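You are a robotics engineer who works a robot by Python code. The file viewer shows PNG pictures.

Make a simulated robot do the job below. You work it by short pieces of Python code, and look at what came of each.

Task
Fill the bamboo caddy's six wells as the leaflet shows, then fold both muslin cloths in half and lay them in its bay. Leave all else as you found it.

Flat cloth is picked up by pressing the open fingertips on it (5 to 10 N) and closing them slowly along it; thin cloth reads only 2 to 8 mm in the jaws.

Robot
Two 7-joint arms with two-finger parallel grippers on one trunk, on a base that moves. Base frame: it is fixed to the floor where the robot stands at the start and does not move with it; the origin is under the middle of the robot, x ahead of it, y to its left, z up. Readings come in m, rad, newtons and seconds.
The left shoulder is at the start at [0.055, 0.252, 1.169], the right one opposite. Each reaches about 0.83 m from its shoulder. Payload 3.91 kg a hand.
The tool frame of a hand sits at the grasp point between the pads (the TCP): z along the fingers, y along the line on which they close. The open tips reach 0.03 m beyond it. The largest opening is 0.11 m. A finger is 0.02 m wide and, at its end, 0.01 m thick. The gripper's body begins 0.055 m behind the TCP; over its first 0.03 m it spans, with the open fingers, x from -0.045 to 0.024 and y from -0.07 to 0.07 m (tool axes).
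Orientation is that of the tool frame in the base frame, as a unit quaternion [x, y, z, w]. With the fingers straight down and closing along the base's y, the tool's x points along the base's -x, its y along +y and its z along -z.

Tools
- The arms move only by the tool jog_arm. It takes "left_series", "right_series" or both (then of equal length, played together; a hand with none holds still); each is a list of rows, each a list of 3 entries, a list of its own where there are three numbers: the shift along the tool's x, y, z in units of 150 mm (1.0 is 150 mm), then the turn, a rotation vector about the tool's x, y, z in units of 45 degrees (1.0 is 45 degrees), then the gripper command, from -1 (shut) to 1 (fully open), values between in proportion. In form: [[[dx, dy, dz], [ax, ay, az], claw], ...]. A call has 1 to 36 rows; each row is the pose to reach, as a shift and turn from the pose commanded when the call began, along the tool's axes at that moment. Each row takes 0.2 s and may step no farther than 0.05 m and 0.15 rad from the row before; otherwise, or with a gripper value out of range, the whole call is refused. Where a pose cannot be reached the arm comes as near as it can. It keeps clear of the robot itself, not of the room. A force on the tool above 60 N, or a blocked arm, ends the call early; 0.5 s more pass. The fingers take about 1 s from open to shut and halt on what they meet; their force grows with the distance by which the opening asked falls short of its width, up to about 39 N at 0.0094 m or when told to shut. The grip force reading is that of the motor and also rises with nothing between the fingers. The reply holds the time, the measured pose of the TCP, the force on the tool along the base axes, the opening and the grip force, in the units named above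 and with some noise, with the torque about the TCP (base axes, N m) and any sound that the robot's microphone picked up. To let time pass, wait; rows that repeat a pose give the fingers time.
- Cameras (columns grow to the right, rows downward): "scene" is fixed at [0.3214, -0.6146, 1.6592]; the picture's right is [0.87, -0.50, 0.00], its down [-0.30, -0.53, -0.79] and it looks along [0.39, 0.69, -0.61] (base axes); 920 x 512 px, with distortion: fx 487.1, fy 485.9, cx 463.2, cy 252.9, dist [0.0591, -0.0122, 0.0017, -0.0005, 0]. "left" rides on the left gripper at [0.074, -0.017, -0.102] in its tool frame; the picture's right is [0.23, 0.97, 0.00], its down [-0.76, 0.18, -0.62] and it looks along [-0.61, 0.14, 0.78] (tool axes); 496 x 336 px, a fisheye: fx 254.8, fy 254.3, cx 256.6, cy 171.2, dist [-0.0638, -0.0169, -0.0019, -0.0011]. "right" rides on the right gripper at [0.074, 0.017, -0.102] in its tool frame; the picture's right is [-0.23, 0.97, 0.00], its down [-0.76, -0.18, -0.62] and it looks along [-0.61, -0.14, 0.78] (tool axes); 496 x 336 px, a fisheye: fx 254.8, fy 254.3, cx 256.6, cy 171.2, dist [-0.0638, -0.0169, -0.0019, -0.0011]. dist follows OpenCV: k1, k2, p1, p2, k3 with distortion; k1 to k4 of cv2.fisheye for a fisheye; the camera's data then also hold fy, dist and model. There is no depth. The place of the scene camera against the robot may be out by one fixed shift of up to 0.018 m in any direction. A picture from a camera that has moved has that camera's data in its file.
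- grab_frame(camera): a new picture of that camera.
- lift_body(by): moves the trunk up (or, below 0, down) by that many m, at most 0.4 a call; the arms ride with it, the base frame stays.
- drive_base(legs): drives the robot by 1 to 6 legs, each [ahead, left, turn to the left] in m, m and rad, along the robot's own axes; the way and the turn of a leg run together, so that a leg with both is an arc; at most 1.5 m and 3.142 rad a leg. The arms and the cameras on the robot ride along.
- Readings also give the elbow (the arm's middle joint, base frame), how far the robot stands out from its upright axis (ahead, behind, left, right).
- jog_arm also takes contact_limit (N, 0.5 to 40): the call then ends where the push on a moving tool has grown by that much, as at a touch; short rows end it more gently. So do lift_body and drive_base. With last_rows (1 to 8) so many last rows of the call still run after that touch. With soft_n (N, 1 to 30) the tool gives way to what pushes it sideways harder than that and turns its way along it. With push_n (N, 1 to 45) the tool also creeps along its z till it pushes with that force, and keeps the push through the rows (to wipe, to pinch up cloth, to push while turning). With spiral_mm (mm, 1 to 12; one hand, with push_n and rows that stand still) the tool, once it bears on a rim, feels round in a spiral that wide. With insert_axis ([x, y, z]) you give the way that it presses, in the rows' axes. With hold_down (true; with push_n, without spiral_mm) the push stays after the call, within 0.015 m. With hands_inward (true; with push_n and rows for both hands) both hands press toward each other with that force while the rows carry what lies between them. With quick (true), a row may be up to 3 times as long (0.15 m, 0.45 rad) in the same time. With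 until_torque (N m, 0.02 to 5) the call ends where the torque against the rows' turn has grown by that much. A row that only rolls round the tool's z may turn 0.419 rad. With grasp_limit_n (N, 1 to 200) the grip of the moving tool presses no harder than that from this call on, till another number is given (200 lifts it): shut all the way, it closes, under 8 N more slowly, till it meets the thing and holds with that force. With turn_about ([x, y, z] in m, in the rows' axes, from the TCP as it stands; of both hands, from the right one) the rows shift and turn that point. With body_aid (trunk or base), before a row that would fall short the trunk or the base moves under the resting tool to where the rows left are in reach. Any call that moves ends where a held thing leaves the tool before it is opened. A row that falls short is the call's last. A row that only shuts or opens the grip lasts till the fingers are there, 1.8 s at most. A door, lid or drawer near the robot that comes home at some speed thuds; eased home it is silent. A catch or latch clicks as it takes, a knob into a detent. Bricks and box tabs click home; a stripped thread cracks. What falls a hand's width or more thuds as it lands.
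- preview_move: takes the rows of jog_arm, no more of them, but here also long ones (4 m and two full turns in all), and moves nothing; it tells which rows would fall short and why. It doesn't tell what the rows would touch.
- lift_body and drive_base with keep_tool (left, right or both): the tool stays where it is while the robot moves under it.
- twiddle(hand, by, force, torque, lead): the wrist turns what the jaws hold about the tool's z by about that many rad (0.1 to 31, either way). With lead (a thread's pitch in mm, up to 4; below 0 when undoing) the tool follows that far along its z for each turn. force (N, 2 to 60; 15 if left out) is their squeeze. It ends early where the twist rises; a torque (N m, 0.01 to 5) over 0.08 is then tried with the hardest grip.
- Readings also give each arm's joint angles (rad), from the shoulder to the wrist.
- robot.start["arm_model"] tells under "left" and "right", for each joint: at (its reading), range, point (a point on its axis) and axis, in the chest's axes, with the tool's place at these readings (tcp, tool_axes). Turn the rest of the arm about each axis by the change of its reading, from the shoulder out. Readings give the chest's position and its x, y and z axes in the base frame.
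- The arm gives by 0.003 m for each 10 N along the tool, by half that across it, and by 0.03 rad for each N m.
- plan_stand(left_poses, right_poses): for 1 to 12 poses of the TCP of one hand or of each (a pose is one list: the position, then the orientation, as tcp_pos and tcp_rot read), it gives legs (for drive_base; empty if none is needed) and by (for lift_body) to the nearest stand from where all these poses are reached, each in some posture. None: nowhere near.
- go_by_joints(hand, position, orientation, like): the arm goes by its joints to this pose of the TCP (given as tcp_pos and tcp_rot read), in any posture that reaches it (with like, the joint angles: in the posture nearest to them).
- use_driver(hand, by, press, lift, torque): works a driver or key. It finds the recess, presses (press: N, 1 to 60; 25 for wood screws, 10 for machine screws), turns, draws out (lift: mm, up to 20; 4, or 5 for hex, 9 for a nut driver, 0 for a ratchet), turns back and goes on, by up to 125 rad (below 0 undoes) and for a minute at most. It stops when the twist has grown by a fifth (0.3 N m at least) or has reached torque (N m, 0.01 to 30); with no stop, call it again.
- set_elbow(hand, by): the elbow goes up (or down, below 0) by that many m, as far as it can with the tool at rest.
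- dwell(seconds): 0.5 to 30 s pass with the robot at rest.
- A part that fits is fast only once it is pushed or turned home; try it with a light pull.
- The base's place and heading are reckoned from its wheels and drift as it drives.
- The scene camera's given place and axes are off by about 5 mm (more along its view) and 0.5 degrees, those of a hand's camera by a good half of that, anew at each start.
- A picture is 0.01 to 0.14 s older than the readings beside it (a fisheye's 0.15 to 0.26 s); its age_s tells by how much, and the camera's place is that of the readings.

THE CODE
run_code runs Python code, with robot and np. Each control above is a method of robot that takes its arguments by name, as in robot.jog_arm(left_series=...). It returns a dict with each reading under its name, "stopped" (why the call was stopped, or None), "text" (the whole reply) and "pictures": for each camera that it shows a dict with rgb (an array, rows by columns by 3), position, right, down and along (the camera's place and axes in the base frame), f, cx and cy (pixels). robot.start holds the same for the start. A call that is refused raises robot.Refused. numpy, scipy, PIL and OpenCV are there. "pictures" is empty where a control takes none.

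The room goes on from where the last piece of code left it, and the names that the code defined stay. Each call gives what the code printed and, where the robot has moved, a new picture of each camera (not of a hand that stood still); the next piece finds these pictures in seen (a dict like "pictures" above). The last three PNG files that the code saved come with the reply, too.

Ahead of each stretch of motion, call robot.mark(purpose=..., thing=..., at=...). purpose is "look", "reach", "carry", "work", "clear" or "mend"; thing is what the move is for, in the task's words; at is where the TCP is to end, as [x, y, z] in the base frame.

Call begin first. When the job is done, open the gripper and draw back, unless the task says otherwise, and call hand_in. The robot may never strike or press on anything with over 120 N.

Request:
begin()

```text
The code runs in /workdir/runs/start0.
t: 0.0
left_tcp_pos: [0.4879, 0.1081, 1.0127]
left_tcp_rot: [-0.001, 1.0, 0.0, 0.0]
left_ft_force: [0.0, 0.8, 0.1]
left_ft_torque: [0.0, 0.02, 0.0]
left_width: 0.11
left_gripper_force: 0.0
left_joint angles: [1.784, 0.468, -1.216, 1.752, 1.44, -1.861, 1.234]
left_elbow: [0.3597, 0.378, 1.1187]
right_tcp_pos: [0.3618, -0.2369, 0.9578]
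right_tcp_rot: [0.0, 1.0, 0.0, 0.002]
right_ft_force: [-0.5, -0.6, 0.2]
right_ft_torque: [0.02, -0.04, -0.04]
right_width: 0.1101
right_gripper_force: 0.0
right_joint angles: [1.222, 0.864, -0.766, 2.337, 1.333, -2.011, 1.223]
right_elbow: [0.2406, -0.4932, 1.0244]
trunk travel left (down, up): [-0.43, 0.085]
robot x, y, heading: [-0.0015, 0.0007, -0.006]
stands out: [0.534, 0.28, 0.448, 0.569]
chest position: [0.0364, -0.0006, 1.1771]
chest axes: [[0.9171, 0.0, -0.3987], [0.0, 1.0, 0.0], [0.3987, 0.0, 0.9171]]
at 0 s; pictures: scene, right, left
```

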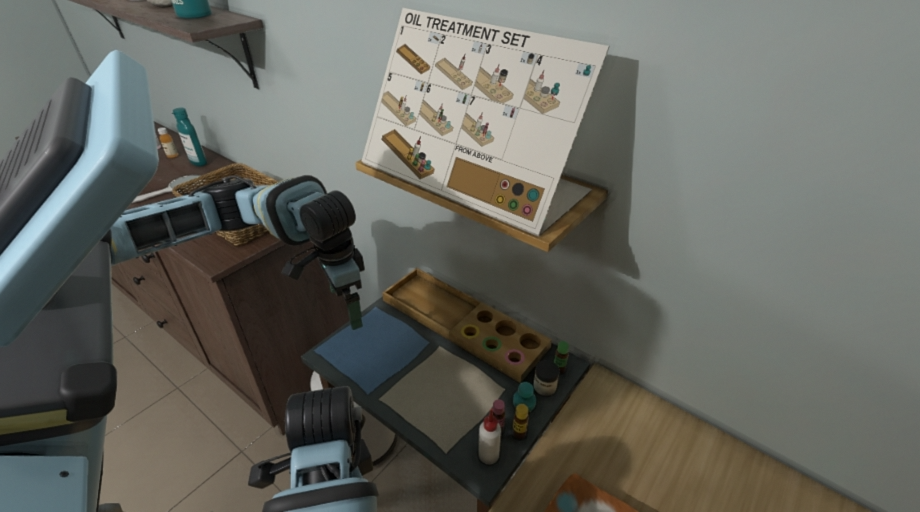

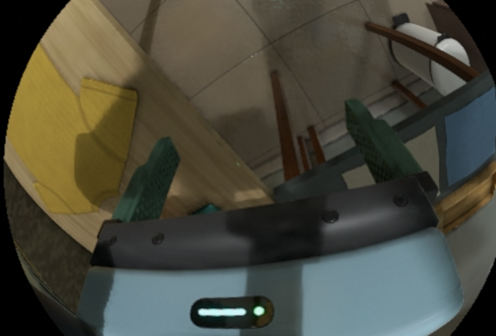

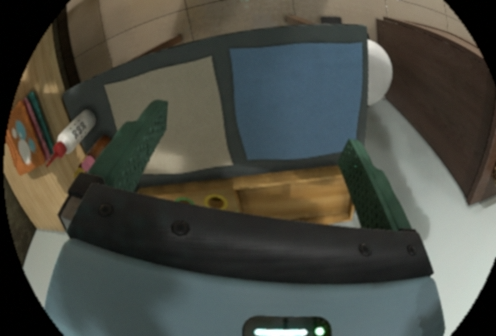

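```python
import cv2, numpy as np
from PIL import Image
print(robot.start.keys())
for k,v in robot.start['pictures'].items():
    print(k,{a:b for a,b in v.items() if a!='rgb'})
print(robot.start['arm_model'])
def crop(p,x0,y0,x1,y1,s,name):
    im=Image.fromarray(p['rgb'][y0:y1,x0:x1]).resize((int((x1-x0)*s),int((y1-y0)*s)),Image.LANCZOS); im.save(name)
S=robot.start['pictures']['scene']
crop(S,350,0,620,250,4.5,'a.png')
crop(S,290,250,620,512,4,'b.png')
```

```text
dict_keys(['stopped', 'text', 't', 'left_tcp_pos', 'left_tcp_rot', 'left_ft_force', 'left_ft_torque', 'left_width', 'left_gripper_force', 'left_joint angles', 'left_elbow', 'right_tcp_pos', 'right_tcp_rot', 'right_ft_force', 'right_ft_torque', 'right_width', 'right_gripper_force', 'right_joint angles', 'right_elbow', 'trunk travel left (down, up)', 'robot x, y, heading', 'stands out', 'chest position', 'chest axes', 'pictures', 'arm_model'])
scene {'position': array([ 0.3214, -0.6146,  1.6592]), 'right': array([ 0.8669, -0.4986,  0.    ]), 'down': array([-0.3047, -0.5297, -0.7916]), 'along': array([ 0.3946,  0.6862, -0.6111]), 'f': 487.1, 'cx': 463.2, 'cy': 252.9, 'fy': 485.9, 'dist': array([ 0.0591, -0.0122,  0.0017, -0.0005,  0.    ]), 'model': 'radial', 'age_s': 0.037}
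right {'position': array([ 0.2862, -0.2208,  1.0613]), 'right': array([ 0.2273,  0.9738, -0.    ]), 'down': array([ 0.7596, -0.1773,  0.6258]), 'along': array([ 0.6094, -0.1422, -0.78  ]), 'f': 254.8, 'cx': 256.6, 'cy': 171.2, 'fy': 254.3, 'dist': array([-0.0638, -0.0169, -0.0019, -0.0011]), 'model': 'fisheye', 'age_s': 0.227}
left {'position': array([0.4134, 0.0893, 1.1143]), 'right': array([-2.279e-01,  9.737e-01,  5.000e-04]), 'down': array([0.7616, 0.1779, 0.6232]), 'along': array([ 0.6067,  0.1424, -0.7821]), 'f': 254.8, 'cx': 256.6, 'cy': 171.2, 'fy': 254.3, 'dist': array([-0.0638, -0.0169, -0.0019, -0.0011]), 'model': 'fisheye', 'age_s': 0.17}
{'left': {'at': [1.7839, 0.46792, -1.21562, 1.75161, 1.43972, -1.86052, 1.23465], 'range': [[-1.15192, 2.96706], [-0.40143, 2.56563], [-2.56563, 2.56563], [0.03491, 2.51327], [-2.86234, 2.86234], [-2.00713, 2.00713], [-3.00197, 3.00197]], 'point': [[0.02, 0.182, 0.0], [0.02, 0.252, 0.0], [0.1071, 0.297, 0.0188], [0.3205, 0.377, 0.0757], [0.3655, 0.2969, 0.1217], [0.4026, 0.108, 0.2029], [0.4245, 0.108, 0.1524]], 'axis': [[0.0, -1.0, 0.0], [-0.2114, 0.0, 0.9774], [-0.8723, -0.451, -0.1887], [0.3515, -0.3104, -0.8832], [-0.1774, 0.9043, -0.3884], [-0.8654, -0.3313, -0.376], [-0.3985, -0.0001, 0.9172]], 'slides': [False, False, False, False, False, False, False], 'tcp': [0.4783, 0.108, 0.0286], 'tool_axes': [[-0.9172, -0.0015, -0.3985], [-0.0014, 1.0, -0.0005], [0.3985, 0.0001, -0.9172]]}, 'right': {'at': [1.22243, 0.86481, -0.76568, 2.33769, 1.33308, -2.0101, 1.22417], 'range': [[-1.15192, 2.96706], [-0.40143, 2.56563], [-2.56563, 2.56563], [0.03491, 2.51327], [-2.86234, 2.86234], [-2.00713, 2.00713], [-3.00197, 3.00197]], 'point': [[0.02, -0.182, 0.0], [0.02, -0.252, 0.0], [0.0809, -0.328, -0.0221], [0.2452, -0.4917, -0.0588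], [0.2847, -0.4151, -0.0029], [0.3079, -0.2371, 0.104], [0.33, -0.2372, 0.0537]], 'axis': [[0.0, -1.0, 0.0], [-0.3414, 0.0, -0.9399], [0.6099, -0.7609, -0.2215], [-0.2789, -0.4677, 0.8387], [0.111, 0.8518, 0.5119], [0.8614, -0.3394, 0.3779], [0.4014, -0.0011, -0.9159]], 'slides': [False, False, False, False, False, False, False], 'tcp': [0.3842, -0.2373, -0.07], 'tool_axes': [[-0.9159, -0.0004, -0.4014], [0.0001, 1.0, -0.0012], [0.4014, -0.0011, -0.9159]]}}
at 0 s; pictures: a.png, b.png
```

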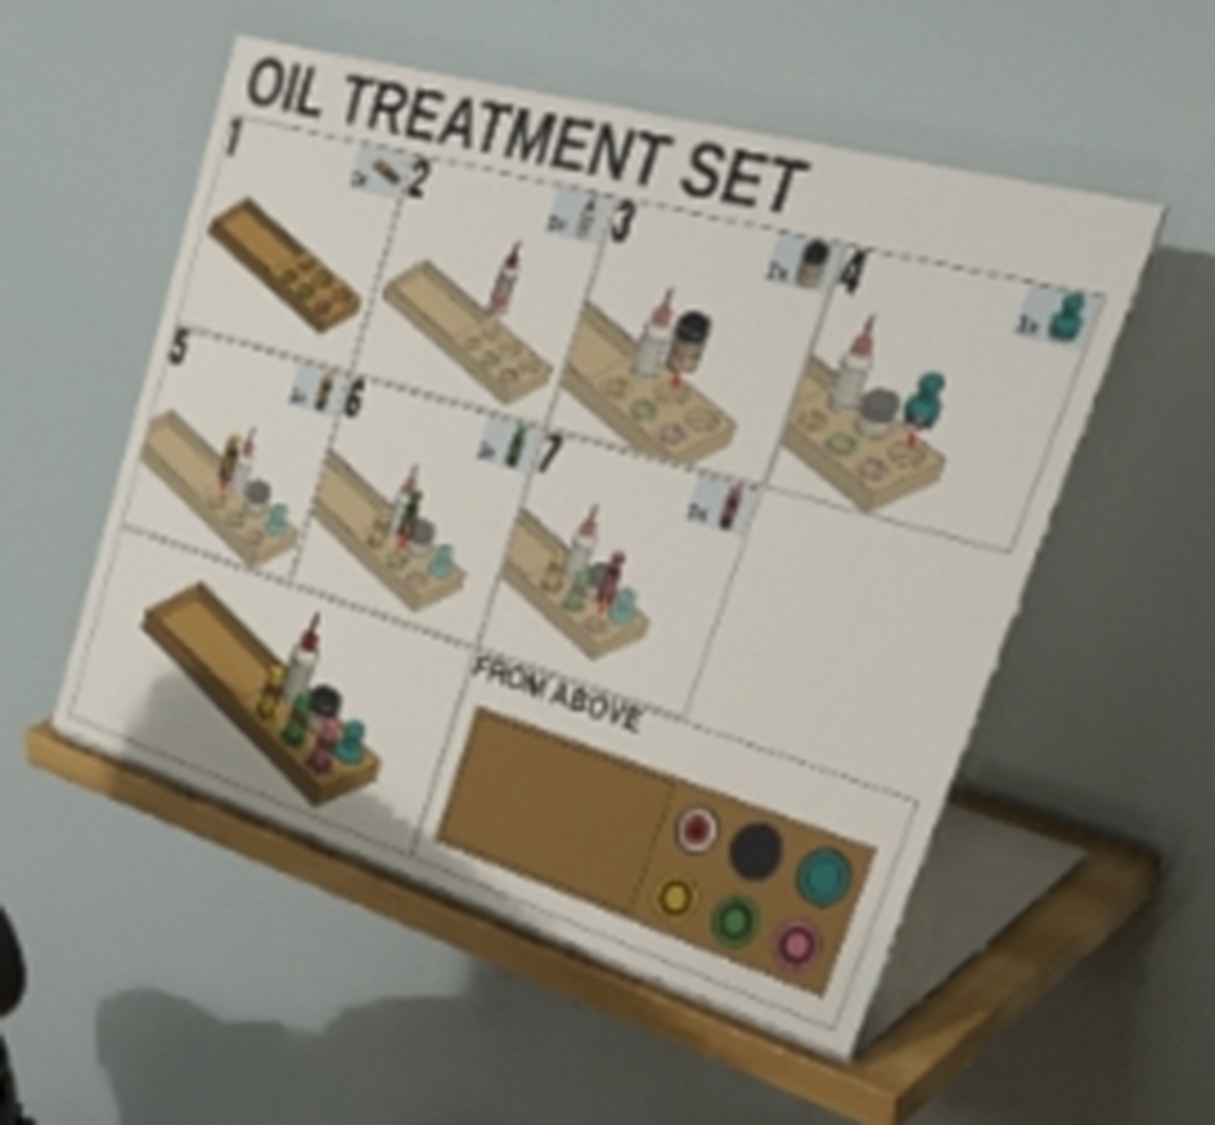

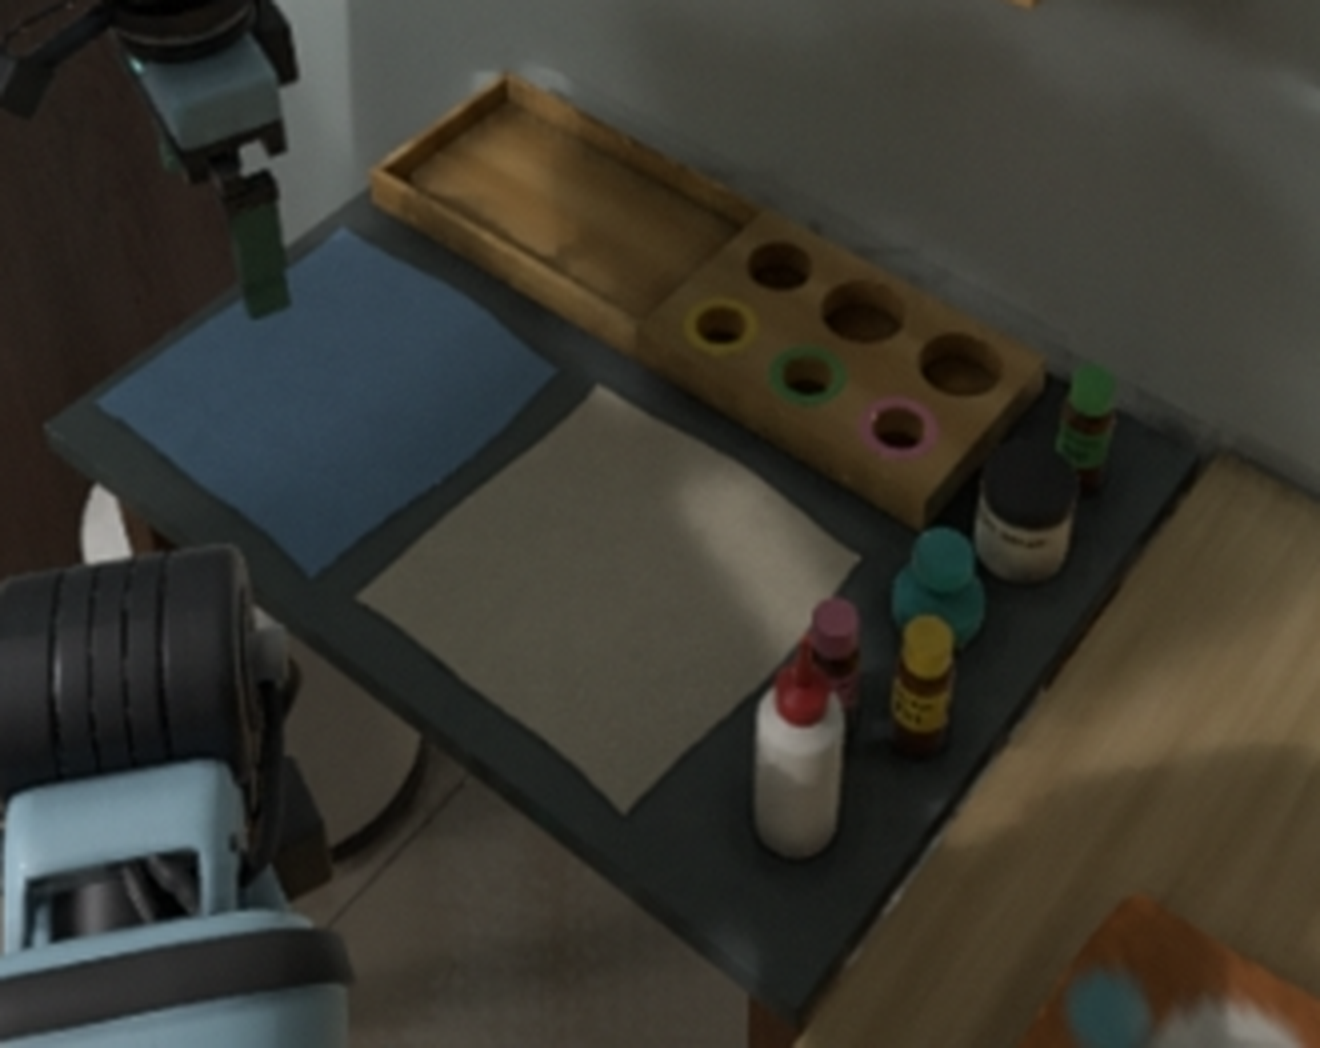

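```python
def ray(p,u,v):
    K=np.array([[p['f'],0,p['cx']],[0,p['fy'],p['cy']],[0,0,1.]])
    pt=np.array([[[u,v]]],float)
    if p['model']=='fisheye': x,y=cv2.fisheye.undistortPoints(pt,K,np.array(p['dist'],float))[0,0]
    else: x,y=cv2.undistortPoints(pt,K,np.array(p['dist'],float))[0,0]
    d=x*p['right']+y*p['down']+p['along']; return np.array(p['position']),d/np.linalg.norm(d)
def proj(p,X):
    X=np.atleast_2d(np.array(X,float))-p['position']
    c=np.stack([X@p['right'],X@p['down'],X@p['along']],1)
    K=np.array([[p['f'],0,p['cx']],[0,p['fy'],p['cy']],[0,0,1.]])
    if p['model']=='fisheye': o=cv2.fisheye.projectPoints(c[None],np.zeros(3),np.zeros(3),K,np.array(p['dist'],float))[0][0]
    else: o=cv2.projectPoints(c,np.zeros(3),np.zeros(3),K,np.array(p['dist'],float))[0][:,0]
    return o
def onz(p,u,v,z):
    o,d=ray(p,u,v); return o+d*(z-o[2])/d[2]
def tri(*obs):
    A=np.zeros((3,3));b=np.zeros(3);rs=[]
    for p,u,v in obs:
        o,d=ray(p,u,v);M=np.eye(3)-np.outer(d,d);A+=M;b+=M@o;rs.append((o,M))
    X=np.linalg.solve(A,b);return X,[round(float(np.linalg.norm(M@(X-o))),4) for o,M in rs]
def avg(cam,n=8):
    ps=[robot.grab_frame(camera=cam)['pictures'][cam] for i in range(n)]
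    p=dict(ps[-1]);p['rgb']=np.mean([q['rgb'].astype(float) for q in ps],0).round().astype(np.uint8);return p
def crop(p,x0,y0,x1,y1,s,name,g=1.0,grid=10,marks=None):
    a=p['rgb'][y0:y1,x0:x1].astype(float)/255
    a=(np.clip(a,0,1)**(1/g)*255).astype(np.uint8)
    im=np.array(Image.fromarray(a).resize((int((x1-x0)*s),int((y1-y0)*s)),Image.BICUBIC))
    if grid:
        for x in range((x0//grid+1)*grid,x1,grid):
            X=int((x-x0+.5)*s);cv2.line(im,(X,0),(X,8),(255,255,0),1)
            if x%(2*grid)==0: cv2.putText(im,str(x),(X-12,20),0,.4,(255,255,0),1)
        for y in range((y0//grid+1)*grid,y1,grid):
            Y=int((y-y0+.5)*s);cv2.line(im,(0,Y),(8,Y),(255,255,0),1)
            if y%(2*grid)==0: cv2.putText(im,str(y),(10,Y+4),0,.4,(255,255,0),1)
    if marks is not None:
        for u,v in marks: cv2.circle(im,(int(round((u-x0+.5)*s-.5)),int(round((v-y0+.5)*s-.5))),1,(255,0,255),-1)
    Image.fromarray(im).save(name)
S0=avg('scene',12);L0=avg('left',8);R0=avg('right',8)
crop(S0,290,250,620,512,4,'a.png',1.6)
crop(L0,0,0,400,260,3.5,'b.png',1.4)
crop(S0,440,320,600,490,7,'c.png',1.6)
```

```text
at 0 s; pictures: a.png, b.png, c.png
```

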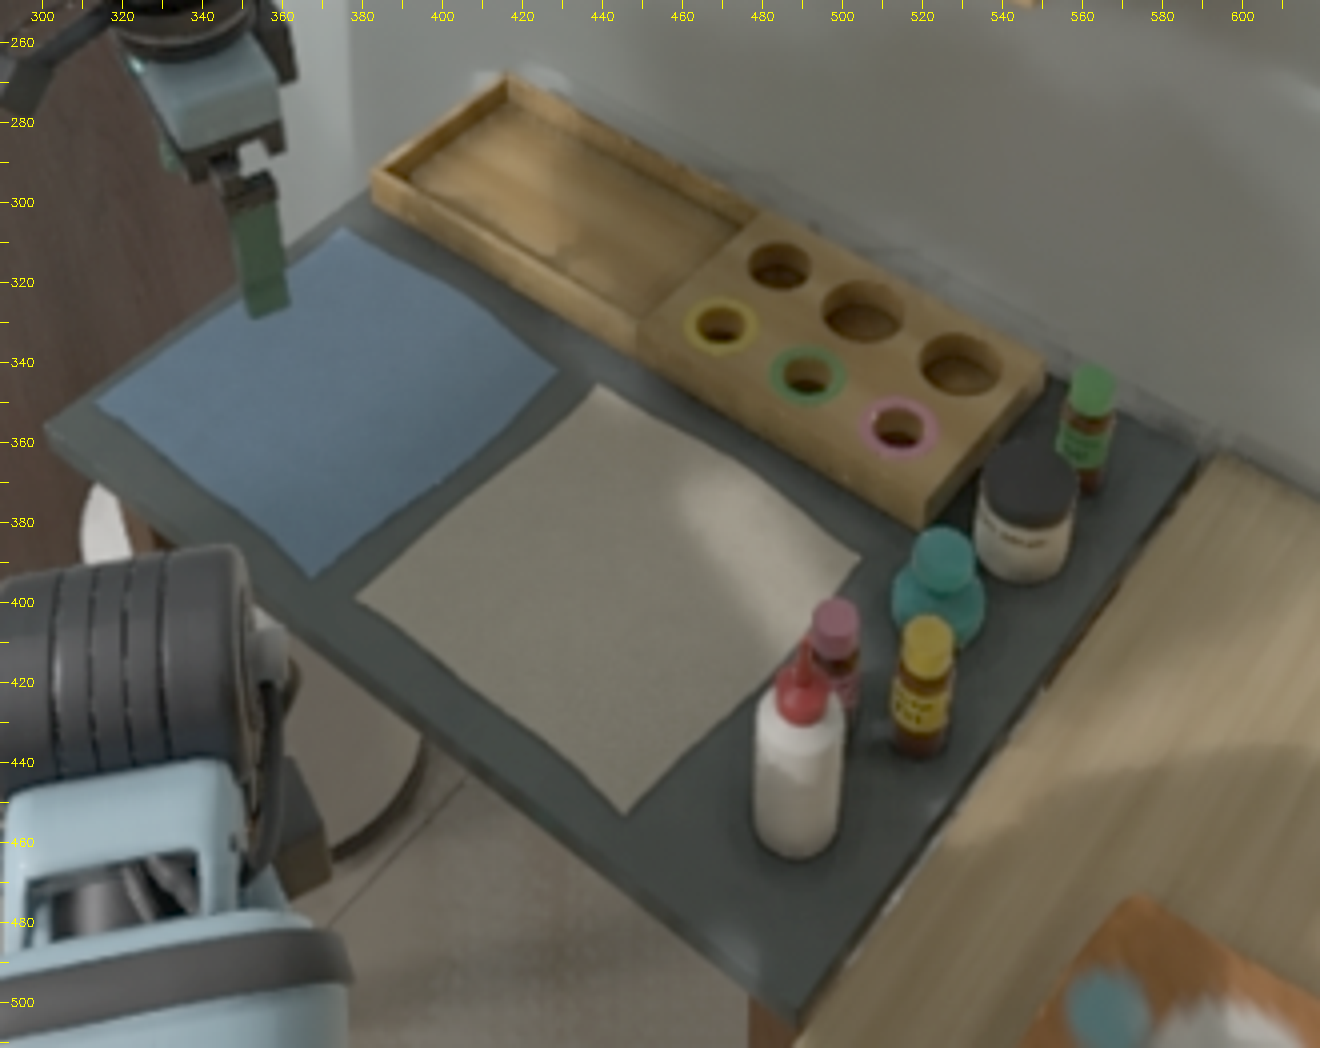

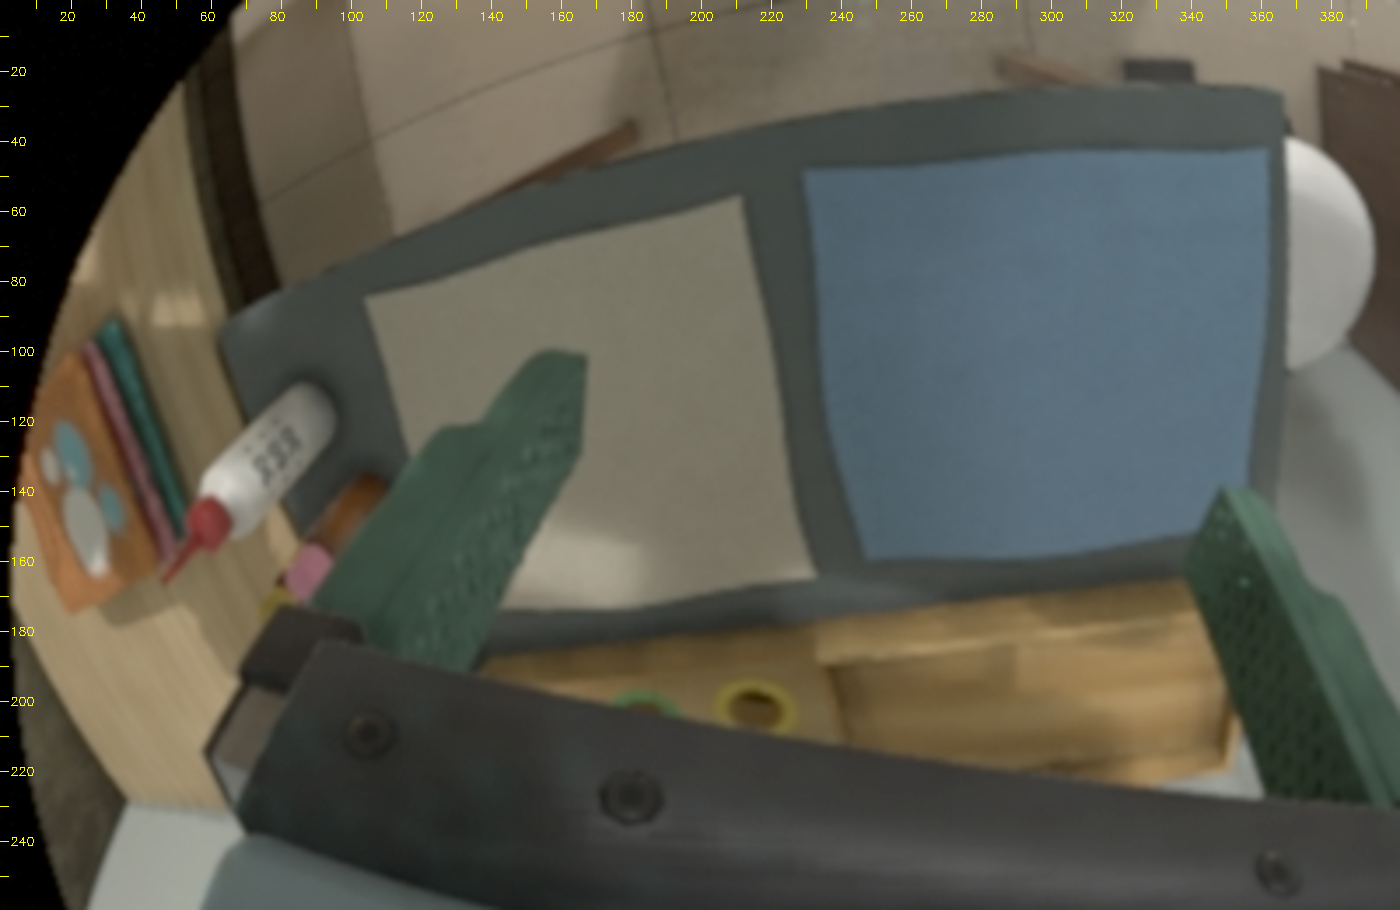

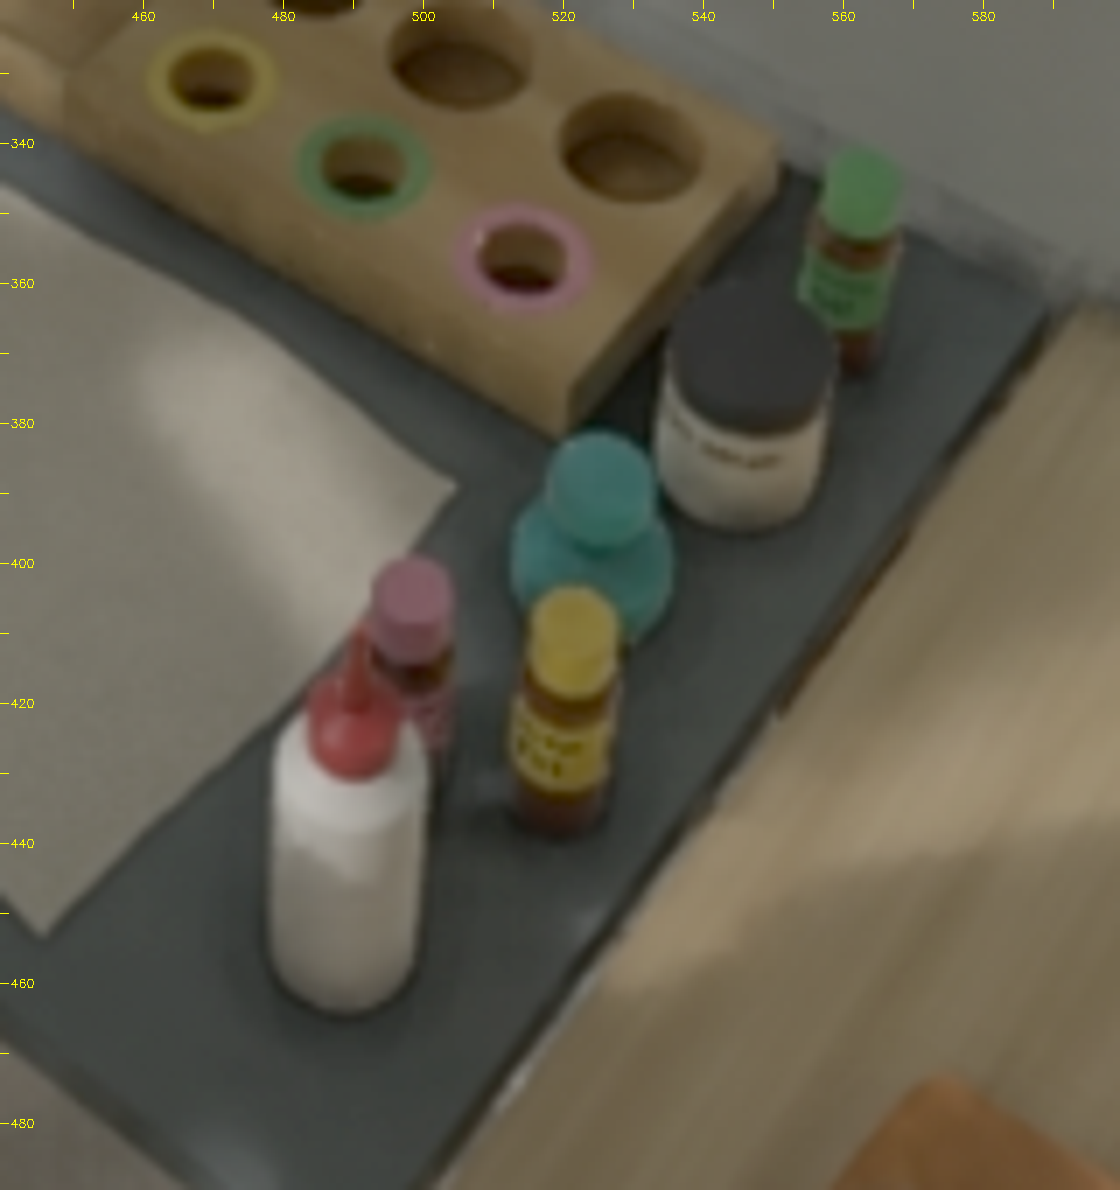

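```python
def a2s(x,y): return (290+x/4-.5,250+y/4-.5)
def b2l(x,y): return (x/3.5-.5,y/3.5-.5)
def c2s(x,y): return (440+x/7-.5,320+y/7-.5)
pairs={'blue nl':((94,403),(1270,149)),'blue nr':((311,578),(803,171)),'blue fr':((559,371),(866,559)),
'beige nl':((354,598),(742,195)),'beige nr':((624,815),(364,297)),'beige fl':((598,384),(817,577)),'yel':((720,325),(756,708)),'tab nl':((45,427),(1283,95))}
for k,(s,l) in pairs.items(): print(k,*tri((S0,*a2s(*s)),(L0,*b2l(*l))))
print('nozzle',tri((S0,*c2s(360,625)),(L0,*b2l(165,582))))
print('pinkcap',tri((S0,*c2s(413,592)),(L0,*b2l(305,575))))
```

```text
blue nl [0.41097907 0.25742477 0.74439835] [0.0073, 0.0073]
blue nr [0.47741499 0.06627604 0.75609737] [0.0078, 0.0078]
blue fr [0.65666692 0.12861883 0.76413062] [0.0059, 0.0059]
beige nl [0.49273631 0.04347124 0.75492134] [0.0075, 0.0075]
beige nr [ 0.55988392 -0.14018061  0.75573801] [0.0068, 0.0068]
beige fl [0.67228504 0.10738187 0.76455237] [0.006, 0.006]
yel [0.74542412 0.08956614 0.79122288] [0.0041, 0.0041]
tab nl [0.38176706 0.26017714 0.73590572] [0.0082, 0.0082]
nozzle (array([ 0.63166463, -0.18191844,  0.90226081]), [0.0062, 0.0062])
pinkcap (array([ 0.67530307, -0.14305487,  0.83434389]), [0.0039, 0.0039])
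at 0 s; pictures: none, as the robot has not moved
```

```python
from scipy.optimize import least_squares
from scipy.spatial.transform import Rotation as Rot
def adj(p,t,r=(0,0,0)):
    q=dict(p);R=Rot.from_rotvec(r);q['position']=p['position']+np.array(t)
    for k in('right','down','along'): q[k]=R.apply(p[k])
    return q
tp=np.array(robot.start['left_tcp_pos'])
ft=[tp+np.array([dx,dy,-.03]) for dx in(-.01,.01) for dy in(-.065,-.055,.055,.065)]
m=proj(S0,ft);print(m)
crop(S0,280,220,400,350,8,'a.png',1.8,marks=m)
keys=['blue nl','blue nr','blue fr','beige nl','beige nr','beige fl']
def res(x):
    S=adj(S0,x[:3],x[3:6]);z=x[6];r=[]
    for k in keys:
        s,l=pairs[k];r+=list((onz(S,*a2s(*s),z)-onz(L0,*b2l(*l),z))[:2]/.002)
    return r+list(x[:3]/.012)+list(x[3:6]/.008)
f=least_squares(res,[0,0,0,0,0,0,.755]);print(f.x,np.round(f.fun,1))
S=adj(S0,f.x[:3],f.x[3:6]);ZT=f.x[6]
for k,(x,y,h) in {'tab nl':(45,427,0),'tab nr':(797,1015,0),'tab fr':(1200,455,0),'cad nl':(372,172,.03),'cad fl':(508,72,.03),'cad fr':(1046,360,.03),'cad nr':(920,498,.03),'cad nrb':(920,528,0),
 'w1':(779,265,.03),'w2':(863,311,.03),'w3':(960,363,.03),'wy':(720,325,.03),'wg':(807,375,.03),'wp':(899,427,.03),'blue fl':(345,227,0),'beige fr':(862,559,0)}.items():
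    print(k,onz(S,*a2s(x,y),ZT+h).round(4))
for k in keys: print(k,onz(S,*a2s(*pairs[k][0]),ZT).round(4))
crop(S0,340,130,660,300,4,'b.png',1.5)
```

```text
[[361.64276899 326.42198463]
 [359.77975633 323.10839146]
 [340.91893716 289.66945188]
 [339.33928856 286.87765157]
 [371.64099787 322.56505009]
 [369.72182514 319.30932537]
 [350.28400147 286.42999577]
 [348.65532962 283.68291486]]
[ 1.01928449e-02  8.54913293e-05  1.43500982e-03  5.21053317e-04
 -1.82945258e-03 -4.29540579e-03  7.55038628e-01] [ 0.2 -0.2 -0.4  0.3  0.2  0.1 -0.1 -0.4  0.1 -0.1 -0.2  0.4  0.8  0.
  0.1  0.1 -0.2 -0.5]
tab nl [0.3885 0.2473 0.755 ]
tab nr [ 0.59   -0.2641  0.755 ]
tab fr [ 0.9664 -0.1129  0.755 ]
cad nl [0.6313 0.3264 0.785 ]
cad fl [0.7552 0.376  0.785 ]
cad fr [ 0.9147 -0.0299  0.785 ]
cad nr [ 0.7903 -0.0757  0.785 ]
cad nrb [ 0.7939 -0.0743  0.755 ]
w1 [0.819  0.1169 0.785 ]
w2 [0.8426 0.0575 0.785 ]
w3 [ 0.8689 -0.0064  0.785 ]
wy [0.7607 0.0914 0.785 ]
wg [0.7848 0.0312 0.785 ]
wp [ 0.8093 -0.0284  0.785 ]
blue fl [0.6051 0.3171 0.755 ]
beige fr [ 0.7537 -0.0753  0.755 ]
blue nl [0.4186 0.2509 0.755 ]
blue nr [0.4848 0.067  0.755 ]
blue fr [0.6704 0.1323 0.755 ]
beige nl [0.5002 0.043  0.755 ]
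beige nr [ 0.5676 -0.1412  0.755 ]
beige fl [0.6862 0.1111 0.755 ]
at 0 s; pictures: a.png, b.png
```

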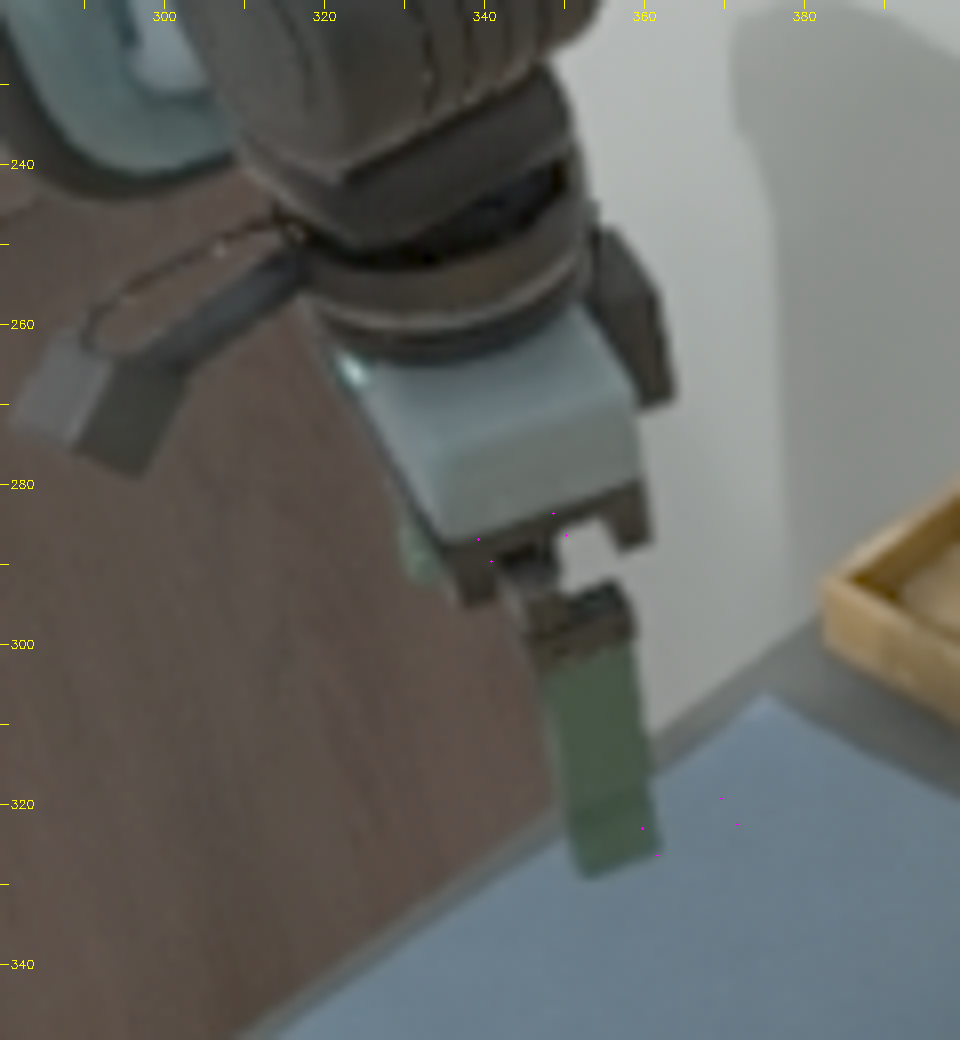

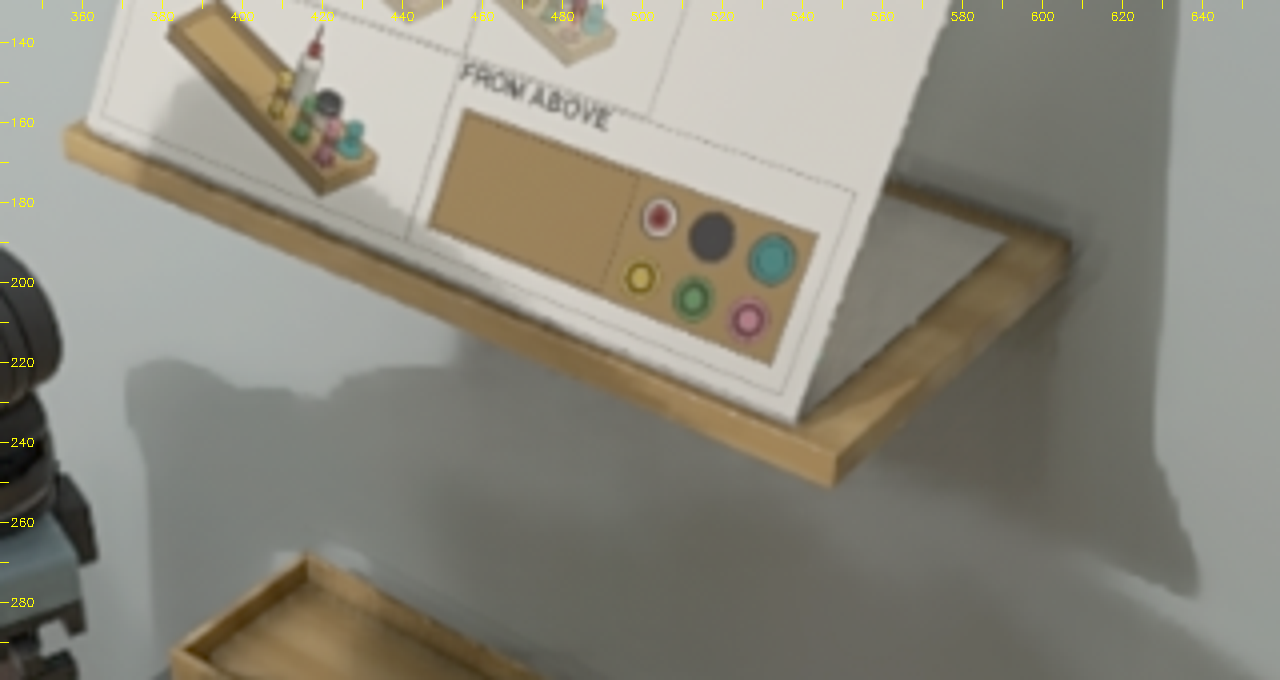

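```python
def res(x):
    S=adj(S0,x[:3],x[3:6]);z=x[6];r=[]
    for k in keys:
        s,l=pairs[k];r+=list((onz(S,*a2s(*s),z)-onz(L0,*b2l(*l),z))[:2]/.002)
    r+=list((proj(S,[tp+[0,-.064,-.03]])[0]-[357.2,327.5])/1.)
    return r+list(x[:3]/.012)+list(x[3:6]/.008)
f=least_squares(res,[0,0,0,0,0,0,.755]);print(f.x,np.round(f.fun,1))
S=adj(S0,f.x[:3],f.x[3:6]);ZT=f.x[6]
TH=np.radians(21.5)
eu=np.array([np.cos(TH),np.sin(TH),0]);ev=np.array([-np.sin(TH),np.cos(TH),0]);ez=np.array([0,0,1.])
def T(X): X=np.array(X);return np.array([X@eu,X@ev,X[2]]).round(4)
def B(u,v,z): return u*eu+v*ev+z*ez
for k,(x,y,h) in {'tab nl':(45,427,0),'tab nr':(797,1015,0),'tab fr':(1200,455,0),'cad nl':(372,172,.03),'cad fl':(508,72,.03),'cad fr':(1046,360,.03),'cad nr':(920,498,.03),'cad nrb':(920,528,0),'cad nlb':(373,203,0),
 'bay nr':(637,322,.03),'bay fr':(762,210,.03),
 'w1':(779,265,.03),'w2':(863,311,.03),'w3':(960,363,.03),'wy':(720,325,.03),'wg':(807,375,.03),'wp':(899,427,.03),'blue fl':(345,227,0),'beige fr':(862,559,0)}.items():
    print(k,T(onz(S,*a2s(x,y),ZT+h)))
for k in keys: print(k,T(onz(S,*a2s(*pairs[k][0]),ZT)))
def onu(p,u,v,U):
    o,d=ray(p,u,v);return o+d*(U-o@eu)/(d@eu)
for U in (.86,.87,.89):
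    X=onu(S,607.5,189,U);print('shelf back',T(X),'front r',T(onz(S,548,243,X[2])),'front l',T(onz(S,356,162,X[2])),'under',T(onu(S,548,251,T(onz(S,548,243,X[2]))[0])), 'leaf top',T(onu(S,608,45,U-.01)))
```

```text
[ 0.01438429 -0.00581447  0.00438573  0.00153019  0.00193188 -0.00340709
  0.75182462] [ 0.5 -0.2 -0.1  0.3  0.2 -0.1  0.2 -0.4  0.3  0.1 -0.2  0.2  0.9 -0.3
  1.2 -0.5  0.4  0.2  0.2 -0.4]
tab nl [0.4531 0.089  0.7518]
tab nr [ 0.4531 -0.4651  0.7518]
tab fr [ 0.8601 -0.4624  0.7518]
cad nl [0.7096 0.0731 0.7818]
cad fl [0.8435 0.0736 0.7818]
cad fr [ 0.8428 -0.3657  0.7818]
cad nr [ 0.7098 -0.3626  0.7818]
cad nrb [ 0.7134 -0.3626  0.7518]
cad nlb [0.7094 0.0763 0.7518]
bay nr [ 0.7142 -0.1536  0.7818]
bay fr [ 0.8413 -0.1542  0.7818]
w1 [ 0.8076 -0.1929  0.7818]
w2 [ 0.8077 -0.2571  0.7818]
w3 [ 0.8087 -0.3267  0.7818]
wy [ 0.7437 -0.1951  0.7818]
wg [ 0.744  -0.2605  0.7818]
wp [ 0.7449 -0.3254  0.7818]
blue fl [0.6814 0.074  0.7518]
beige fr [ 0.6756 -0.3487  0.7518]
blue nl [0.4825 0.0812 0.7518]
blue nr [ 0.4767 -0.1158  0.7518]
blue fr [ 0.6743 -0.1234  0.7518]
beige nl [ 0.4823 -0.1441  0.7518]
beige nr [ 0.4774 -0.3417  0.7518]
beige fl [ 0.6812 -0.1492  0.7518]
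shelf back [ 0.86   -0.4214  1.2089] front r [ 0.6484 -0.4218  1.2089] front l [0.6481 0.0221 1.2089] under [ 0.6484 -0.4236  1.1939] leaf top [ 0.85   -0.3785  1.4529]
shelf back [ 0.87   -0.4178  1.203 ] front r [ 0.6557 -0.4182  1.203 ] front l [0.6553 0.0314 1.203 ] under [ 0.6557 -0.42    1.1878] leaf top [ 0.86   -0.3743  1.4501]
shelf back [ 0.89   -0.4106  1.1913] front r [ 0.6702 -0.411   1.1913] front l [0.6699 0.0501 1.1913] under [ 0.6702 -0.4129  1.1758] leaf top [ 0.88   -0.3659  1.4446]
at 0 s; pictures: none, as the robot has not moved
```

```python
def circ(u,v,z,r,n=40): 
    a=np.linspace(0,2*np.pi,n,endpoint=False);return np.array([B(u+r*np.cos(t),v+r*np.sin(t),z) for t in a])
# bottom front point, top centre, widths
def sil(name,bl,br,bot,top):
    pl=onz(S,*c2s(*bl),ZT);pr=onz(S,*c2s(*br),ZT);r=np.linalg.norm(pl-pr)/2
    pb=onz(S,*c2s(*bot),ZT);d=pb-S['position'];d[2]=0;d/=np.linalg.norm(d);c=pb+d*r
    o,dd=ray(S,*c2s(*top));t=((c-o)[:2]@dd[:2])/(dd[:2]@dd[:2]);X=o+t*dd
    print(name,T(c),'r',round(r,4),'top',T(X),'h',round(X[2]-ZT,4))
sil('bottle',(269,950),(417,950),(343,1013),(360,625))
sil('yellow',(511,805),(603,805),(556,839),(576,620))
sil('jar',(657,462),(826,462),(742,531),(753,342))
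sil('green',(795,343),(880,343),(837,377),(864,176))
for k,(x,y,h) in {'pink':(413,590,.075),'teal':(601,480,.055)}.items(): print(k,T(onz(S,*c2s(x,y),ZT+h)))
# gripper parts in tool frame (plane y=0 approx)
def ony(p,u,v,Y):
    o,d=ray(p,u,v);return o+d*(Y-o[1])/d[1]
for k,(x,y,dy) in {'dark tip':(675,400,-.015),'dark knee':(655,285,-.015),'dark top':(605,230,-.015),'cam low':(140,478,-.035),'cam out':(12,425,-.017),'cam out2':(75,455,-.035),'body +':(650,545,-.07),'body -':(465,605,-.07),'fing root':(632,650,-.07)}.items():
    X=ony(S,280+x/8-.5,220+y/8-.5,tp[1]+dy)-tp;print(k,(X*[-1,1,-1]).round(3))
print('pedal',T(onz(L0,330,20,0.02)),'leg',T(onz(L0,181,37,0)),T(onz(L0,285,18,0)),'dresser',T(onz(L0,377,19,0)),T(onz(S,275,428,0)),T(onz(S,213,278,.8)))
print('wood table',T(onz(R0,100,0,ZT)),T(onz(R0,270,190,ZT)), 'legs',T(onz(R0,275,72,0)),T(onz(R0,145,50,0)))
crop(R0,0,0,496,260,2.8,'a.png',1.4)
crop(S0,0,0,460,512,2.2,'b.png',1.4,grid=20)
```

```text
bottle [ 0.5296 -0.4104  0.7518] r 0.0209 top [ 0.5292 -0.4097  0.8999] h 0.1481
yellow [ 0.6048 -0.4334  0.7518] r 0.0135 top [ 0.6042 -0.4322  0.8375] h 0.0857
jar [ 0.7429 -0.417   0.7518] r 0.0271 top [ 0.7406 -0.4118  0.8094] h 0.0575
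green [ 0.8026 -0.4161  0.7518] r 0.0141 top [ 0.8017 -0.4137  0.8334] h 0.0816
pink [ 0.5903 -0.3871  0.8268]
teal [ 0.6691 -0.4018  0.8068]
dark tip [-0.042 -0.015 -0.06 ]
dark knee [-0.042 -0.015 -0.095]
dark top [-0.032 -0.015 -0.115]
cam low [ 0.08  -0.035 -0.104]
cam out [ 0.1   -0.017 -0.114]
cam out2 [ 0.091 -0.035 -0.115]
body + [-0.016 -0.07  -0.068]
body - [ 0.026 -0.07  -0.07 ]
fing root [-0.008 -0.07  -0.04 ]
pedal [0.5063 0.2363 0.02  ] leg [ 0.495  -0.4171  0.    ] [0.4905 0.0431 0.    ] dresser [0.4884 0.4818 0.    ] [0.4843 0.5275 0.    ] [0.4588 0.457  0.8   ]
wood table [ 0.019  -0.4567  0.7518] [ 0.4353 -0.4559  0.7518] legs [ 0.4823 -0.4198  0.    ] [ 0.0346 -0.809   0.    ]
at 0 s; pictures: a.png, b.png
```

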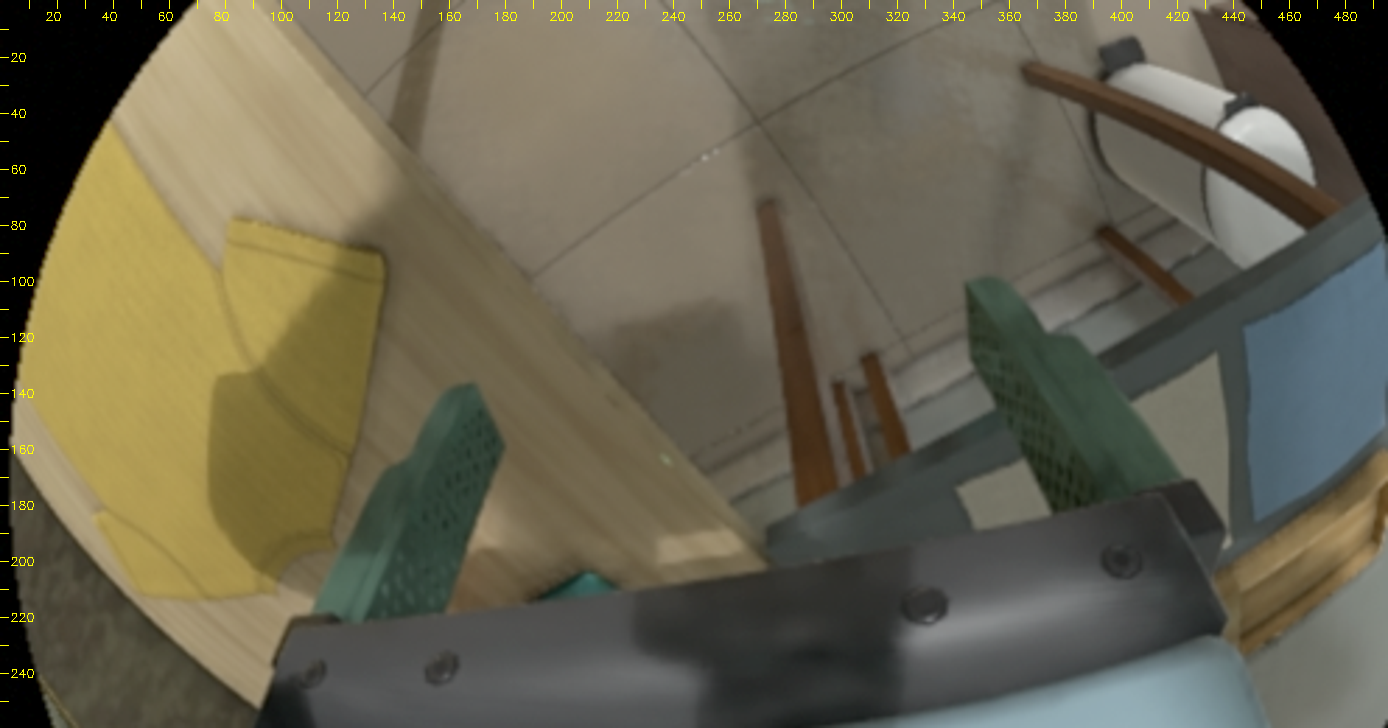

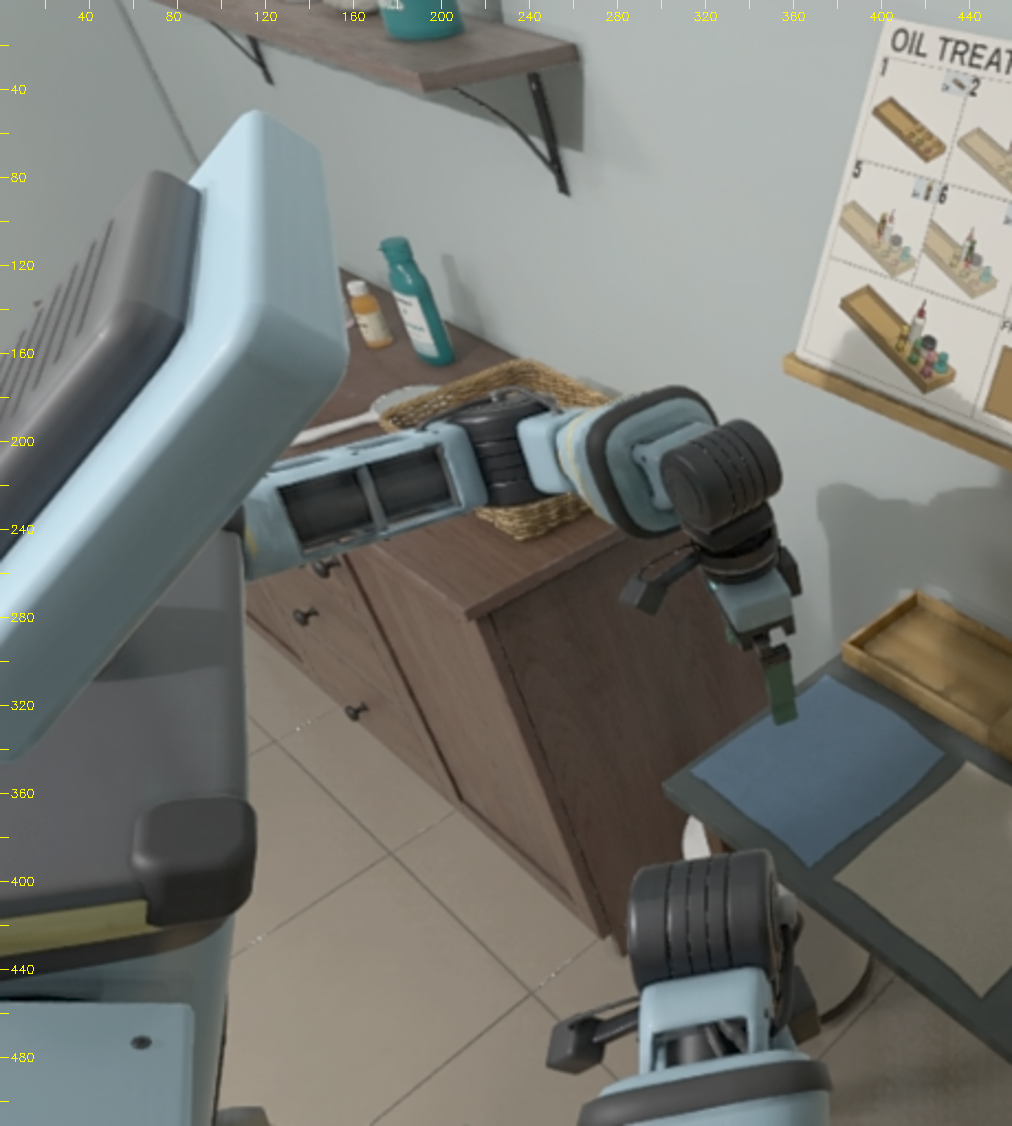

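```python
def Rtool(phi,th,roll=0):
    p=np.radians(phi);t=np.radians(th)
    f=np.cos(p)*eu+np.sin(p)*ev;y=-np.sin(p)*eu+np.cos(p)*ev;z=np.sin(t)*f-np.cos(t)*ez
    return Rot.from_matrix(np.stack([np.cross(y,z),y,z],1))*Rot.from_rotvec([0,0,np.radians(roll)])
def pose(P,R): return [float(x) for x in P]+[float(x) for x in R.as_quat()]
rp=[pose(B(.53,-.41,.85),Rtool(10,30)),pose(B(.808,-.193,.855),Rtool(10,30)),pose(B(.808,-.193,.90),Rtool(10,30)),pose(B(.808,-.257,.81),Rtool(25,25)),pose(B(.802,-.414,.83),Rtool(0,25)),pose(B(.49,-.33,.78),Rtool(0,0)),pose(B(.49,-.1,.78),Rtool(0,0)),pose(B(.78,-.13,.80),Rtool(0,10))]
lp=[pose(B(.49,-.16,.78),Rtool(0,0)),pose(B(.49,.07,.78),Rtool(0,0)),pose(B(.78,.05,.80),Rtool(0,10))]
print(robot.plan_stand(left_poses=lp,right_poses=rp))
AM=robot.start['arm_model']
def fk(h,q,cp,ca):
    m=AM[h];Rm=np.eye(3);t=np.zeros(3);pts=[]
    for i in range(7):
        p=np.array(m['point'][i]);pts.append(Rm@p+t)
        Ri=Rot.from_rotvec(np.array(m['axis'][i])/np.linalg.norm(m['axis'][i])*(q[i]-m['at'][i])).as_matrix()
        t=t+Rm@(p-Ri@p);Rm=Rm@Ri
    C=np.array(ca).T
    return C@(Rm@np.array(m['tcp'])+t)+cp,C@Rm@np.array(m['tool_axes']).T,np.array([C@p+cp for p in pts])
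st=robot.start
for h in('left','right'):
    P,Rm,pts=fk(h,st[h+'_joint angles'],np.array(st['chest position']),st['chest axes']);print(P,Rot.from_matrix(Rm).as_quat(),pts.round(3))
```

```text
{'stopped': None, 'text': 'legs: [[0.15, 0.075, 0.0], [0.0, 0.0, 0.262]]\nby: -0.1', 'legs': [[0.15, 0.075, 0.0], [0.0, 0.0, 0.262]], 'by': -0.1, 'pictures': {}}
[0.48627718 0.10748102 1.01256831] [-2.01577398e-04  9.99999857e-01  4.00318208e-04 -2.92772360e-04] [[0.055 0.181 1.169]
 [0.055 0.251 1.169]
 [0.142 0.296 1.152]
 [0.361 0.376 1.119]
 [0.42  0.296 1.143]
 [0.486 0.107 1.203]
 [0.486 0.107 1.148]]
[ 0.36077707 -0.23783496  0.95946888] [-8.25912308e-04  9.99998953e-01 -8.19979713e-04  8.60040639e-04] [[ 0.055 -0.183  1.169]
 [ 0.055 -0.253  1.169]
 [ 0.102 -0.329  1.125]
 [ 0.238 -0.492  1.025]
 [ 0.296 -0.416  1.061]
 [ 0.36  -0.238  1.149]
 [ 0.361 -0.238  1.095]]
at 0 s; pictures: scene
```

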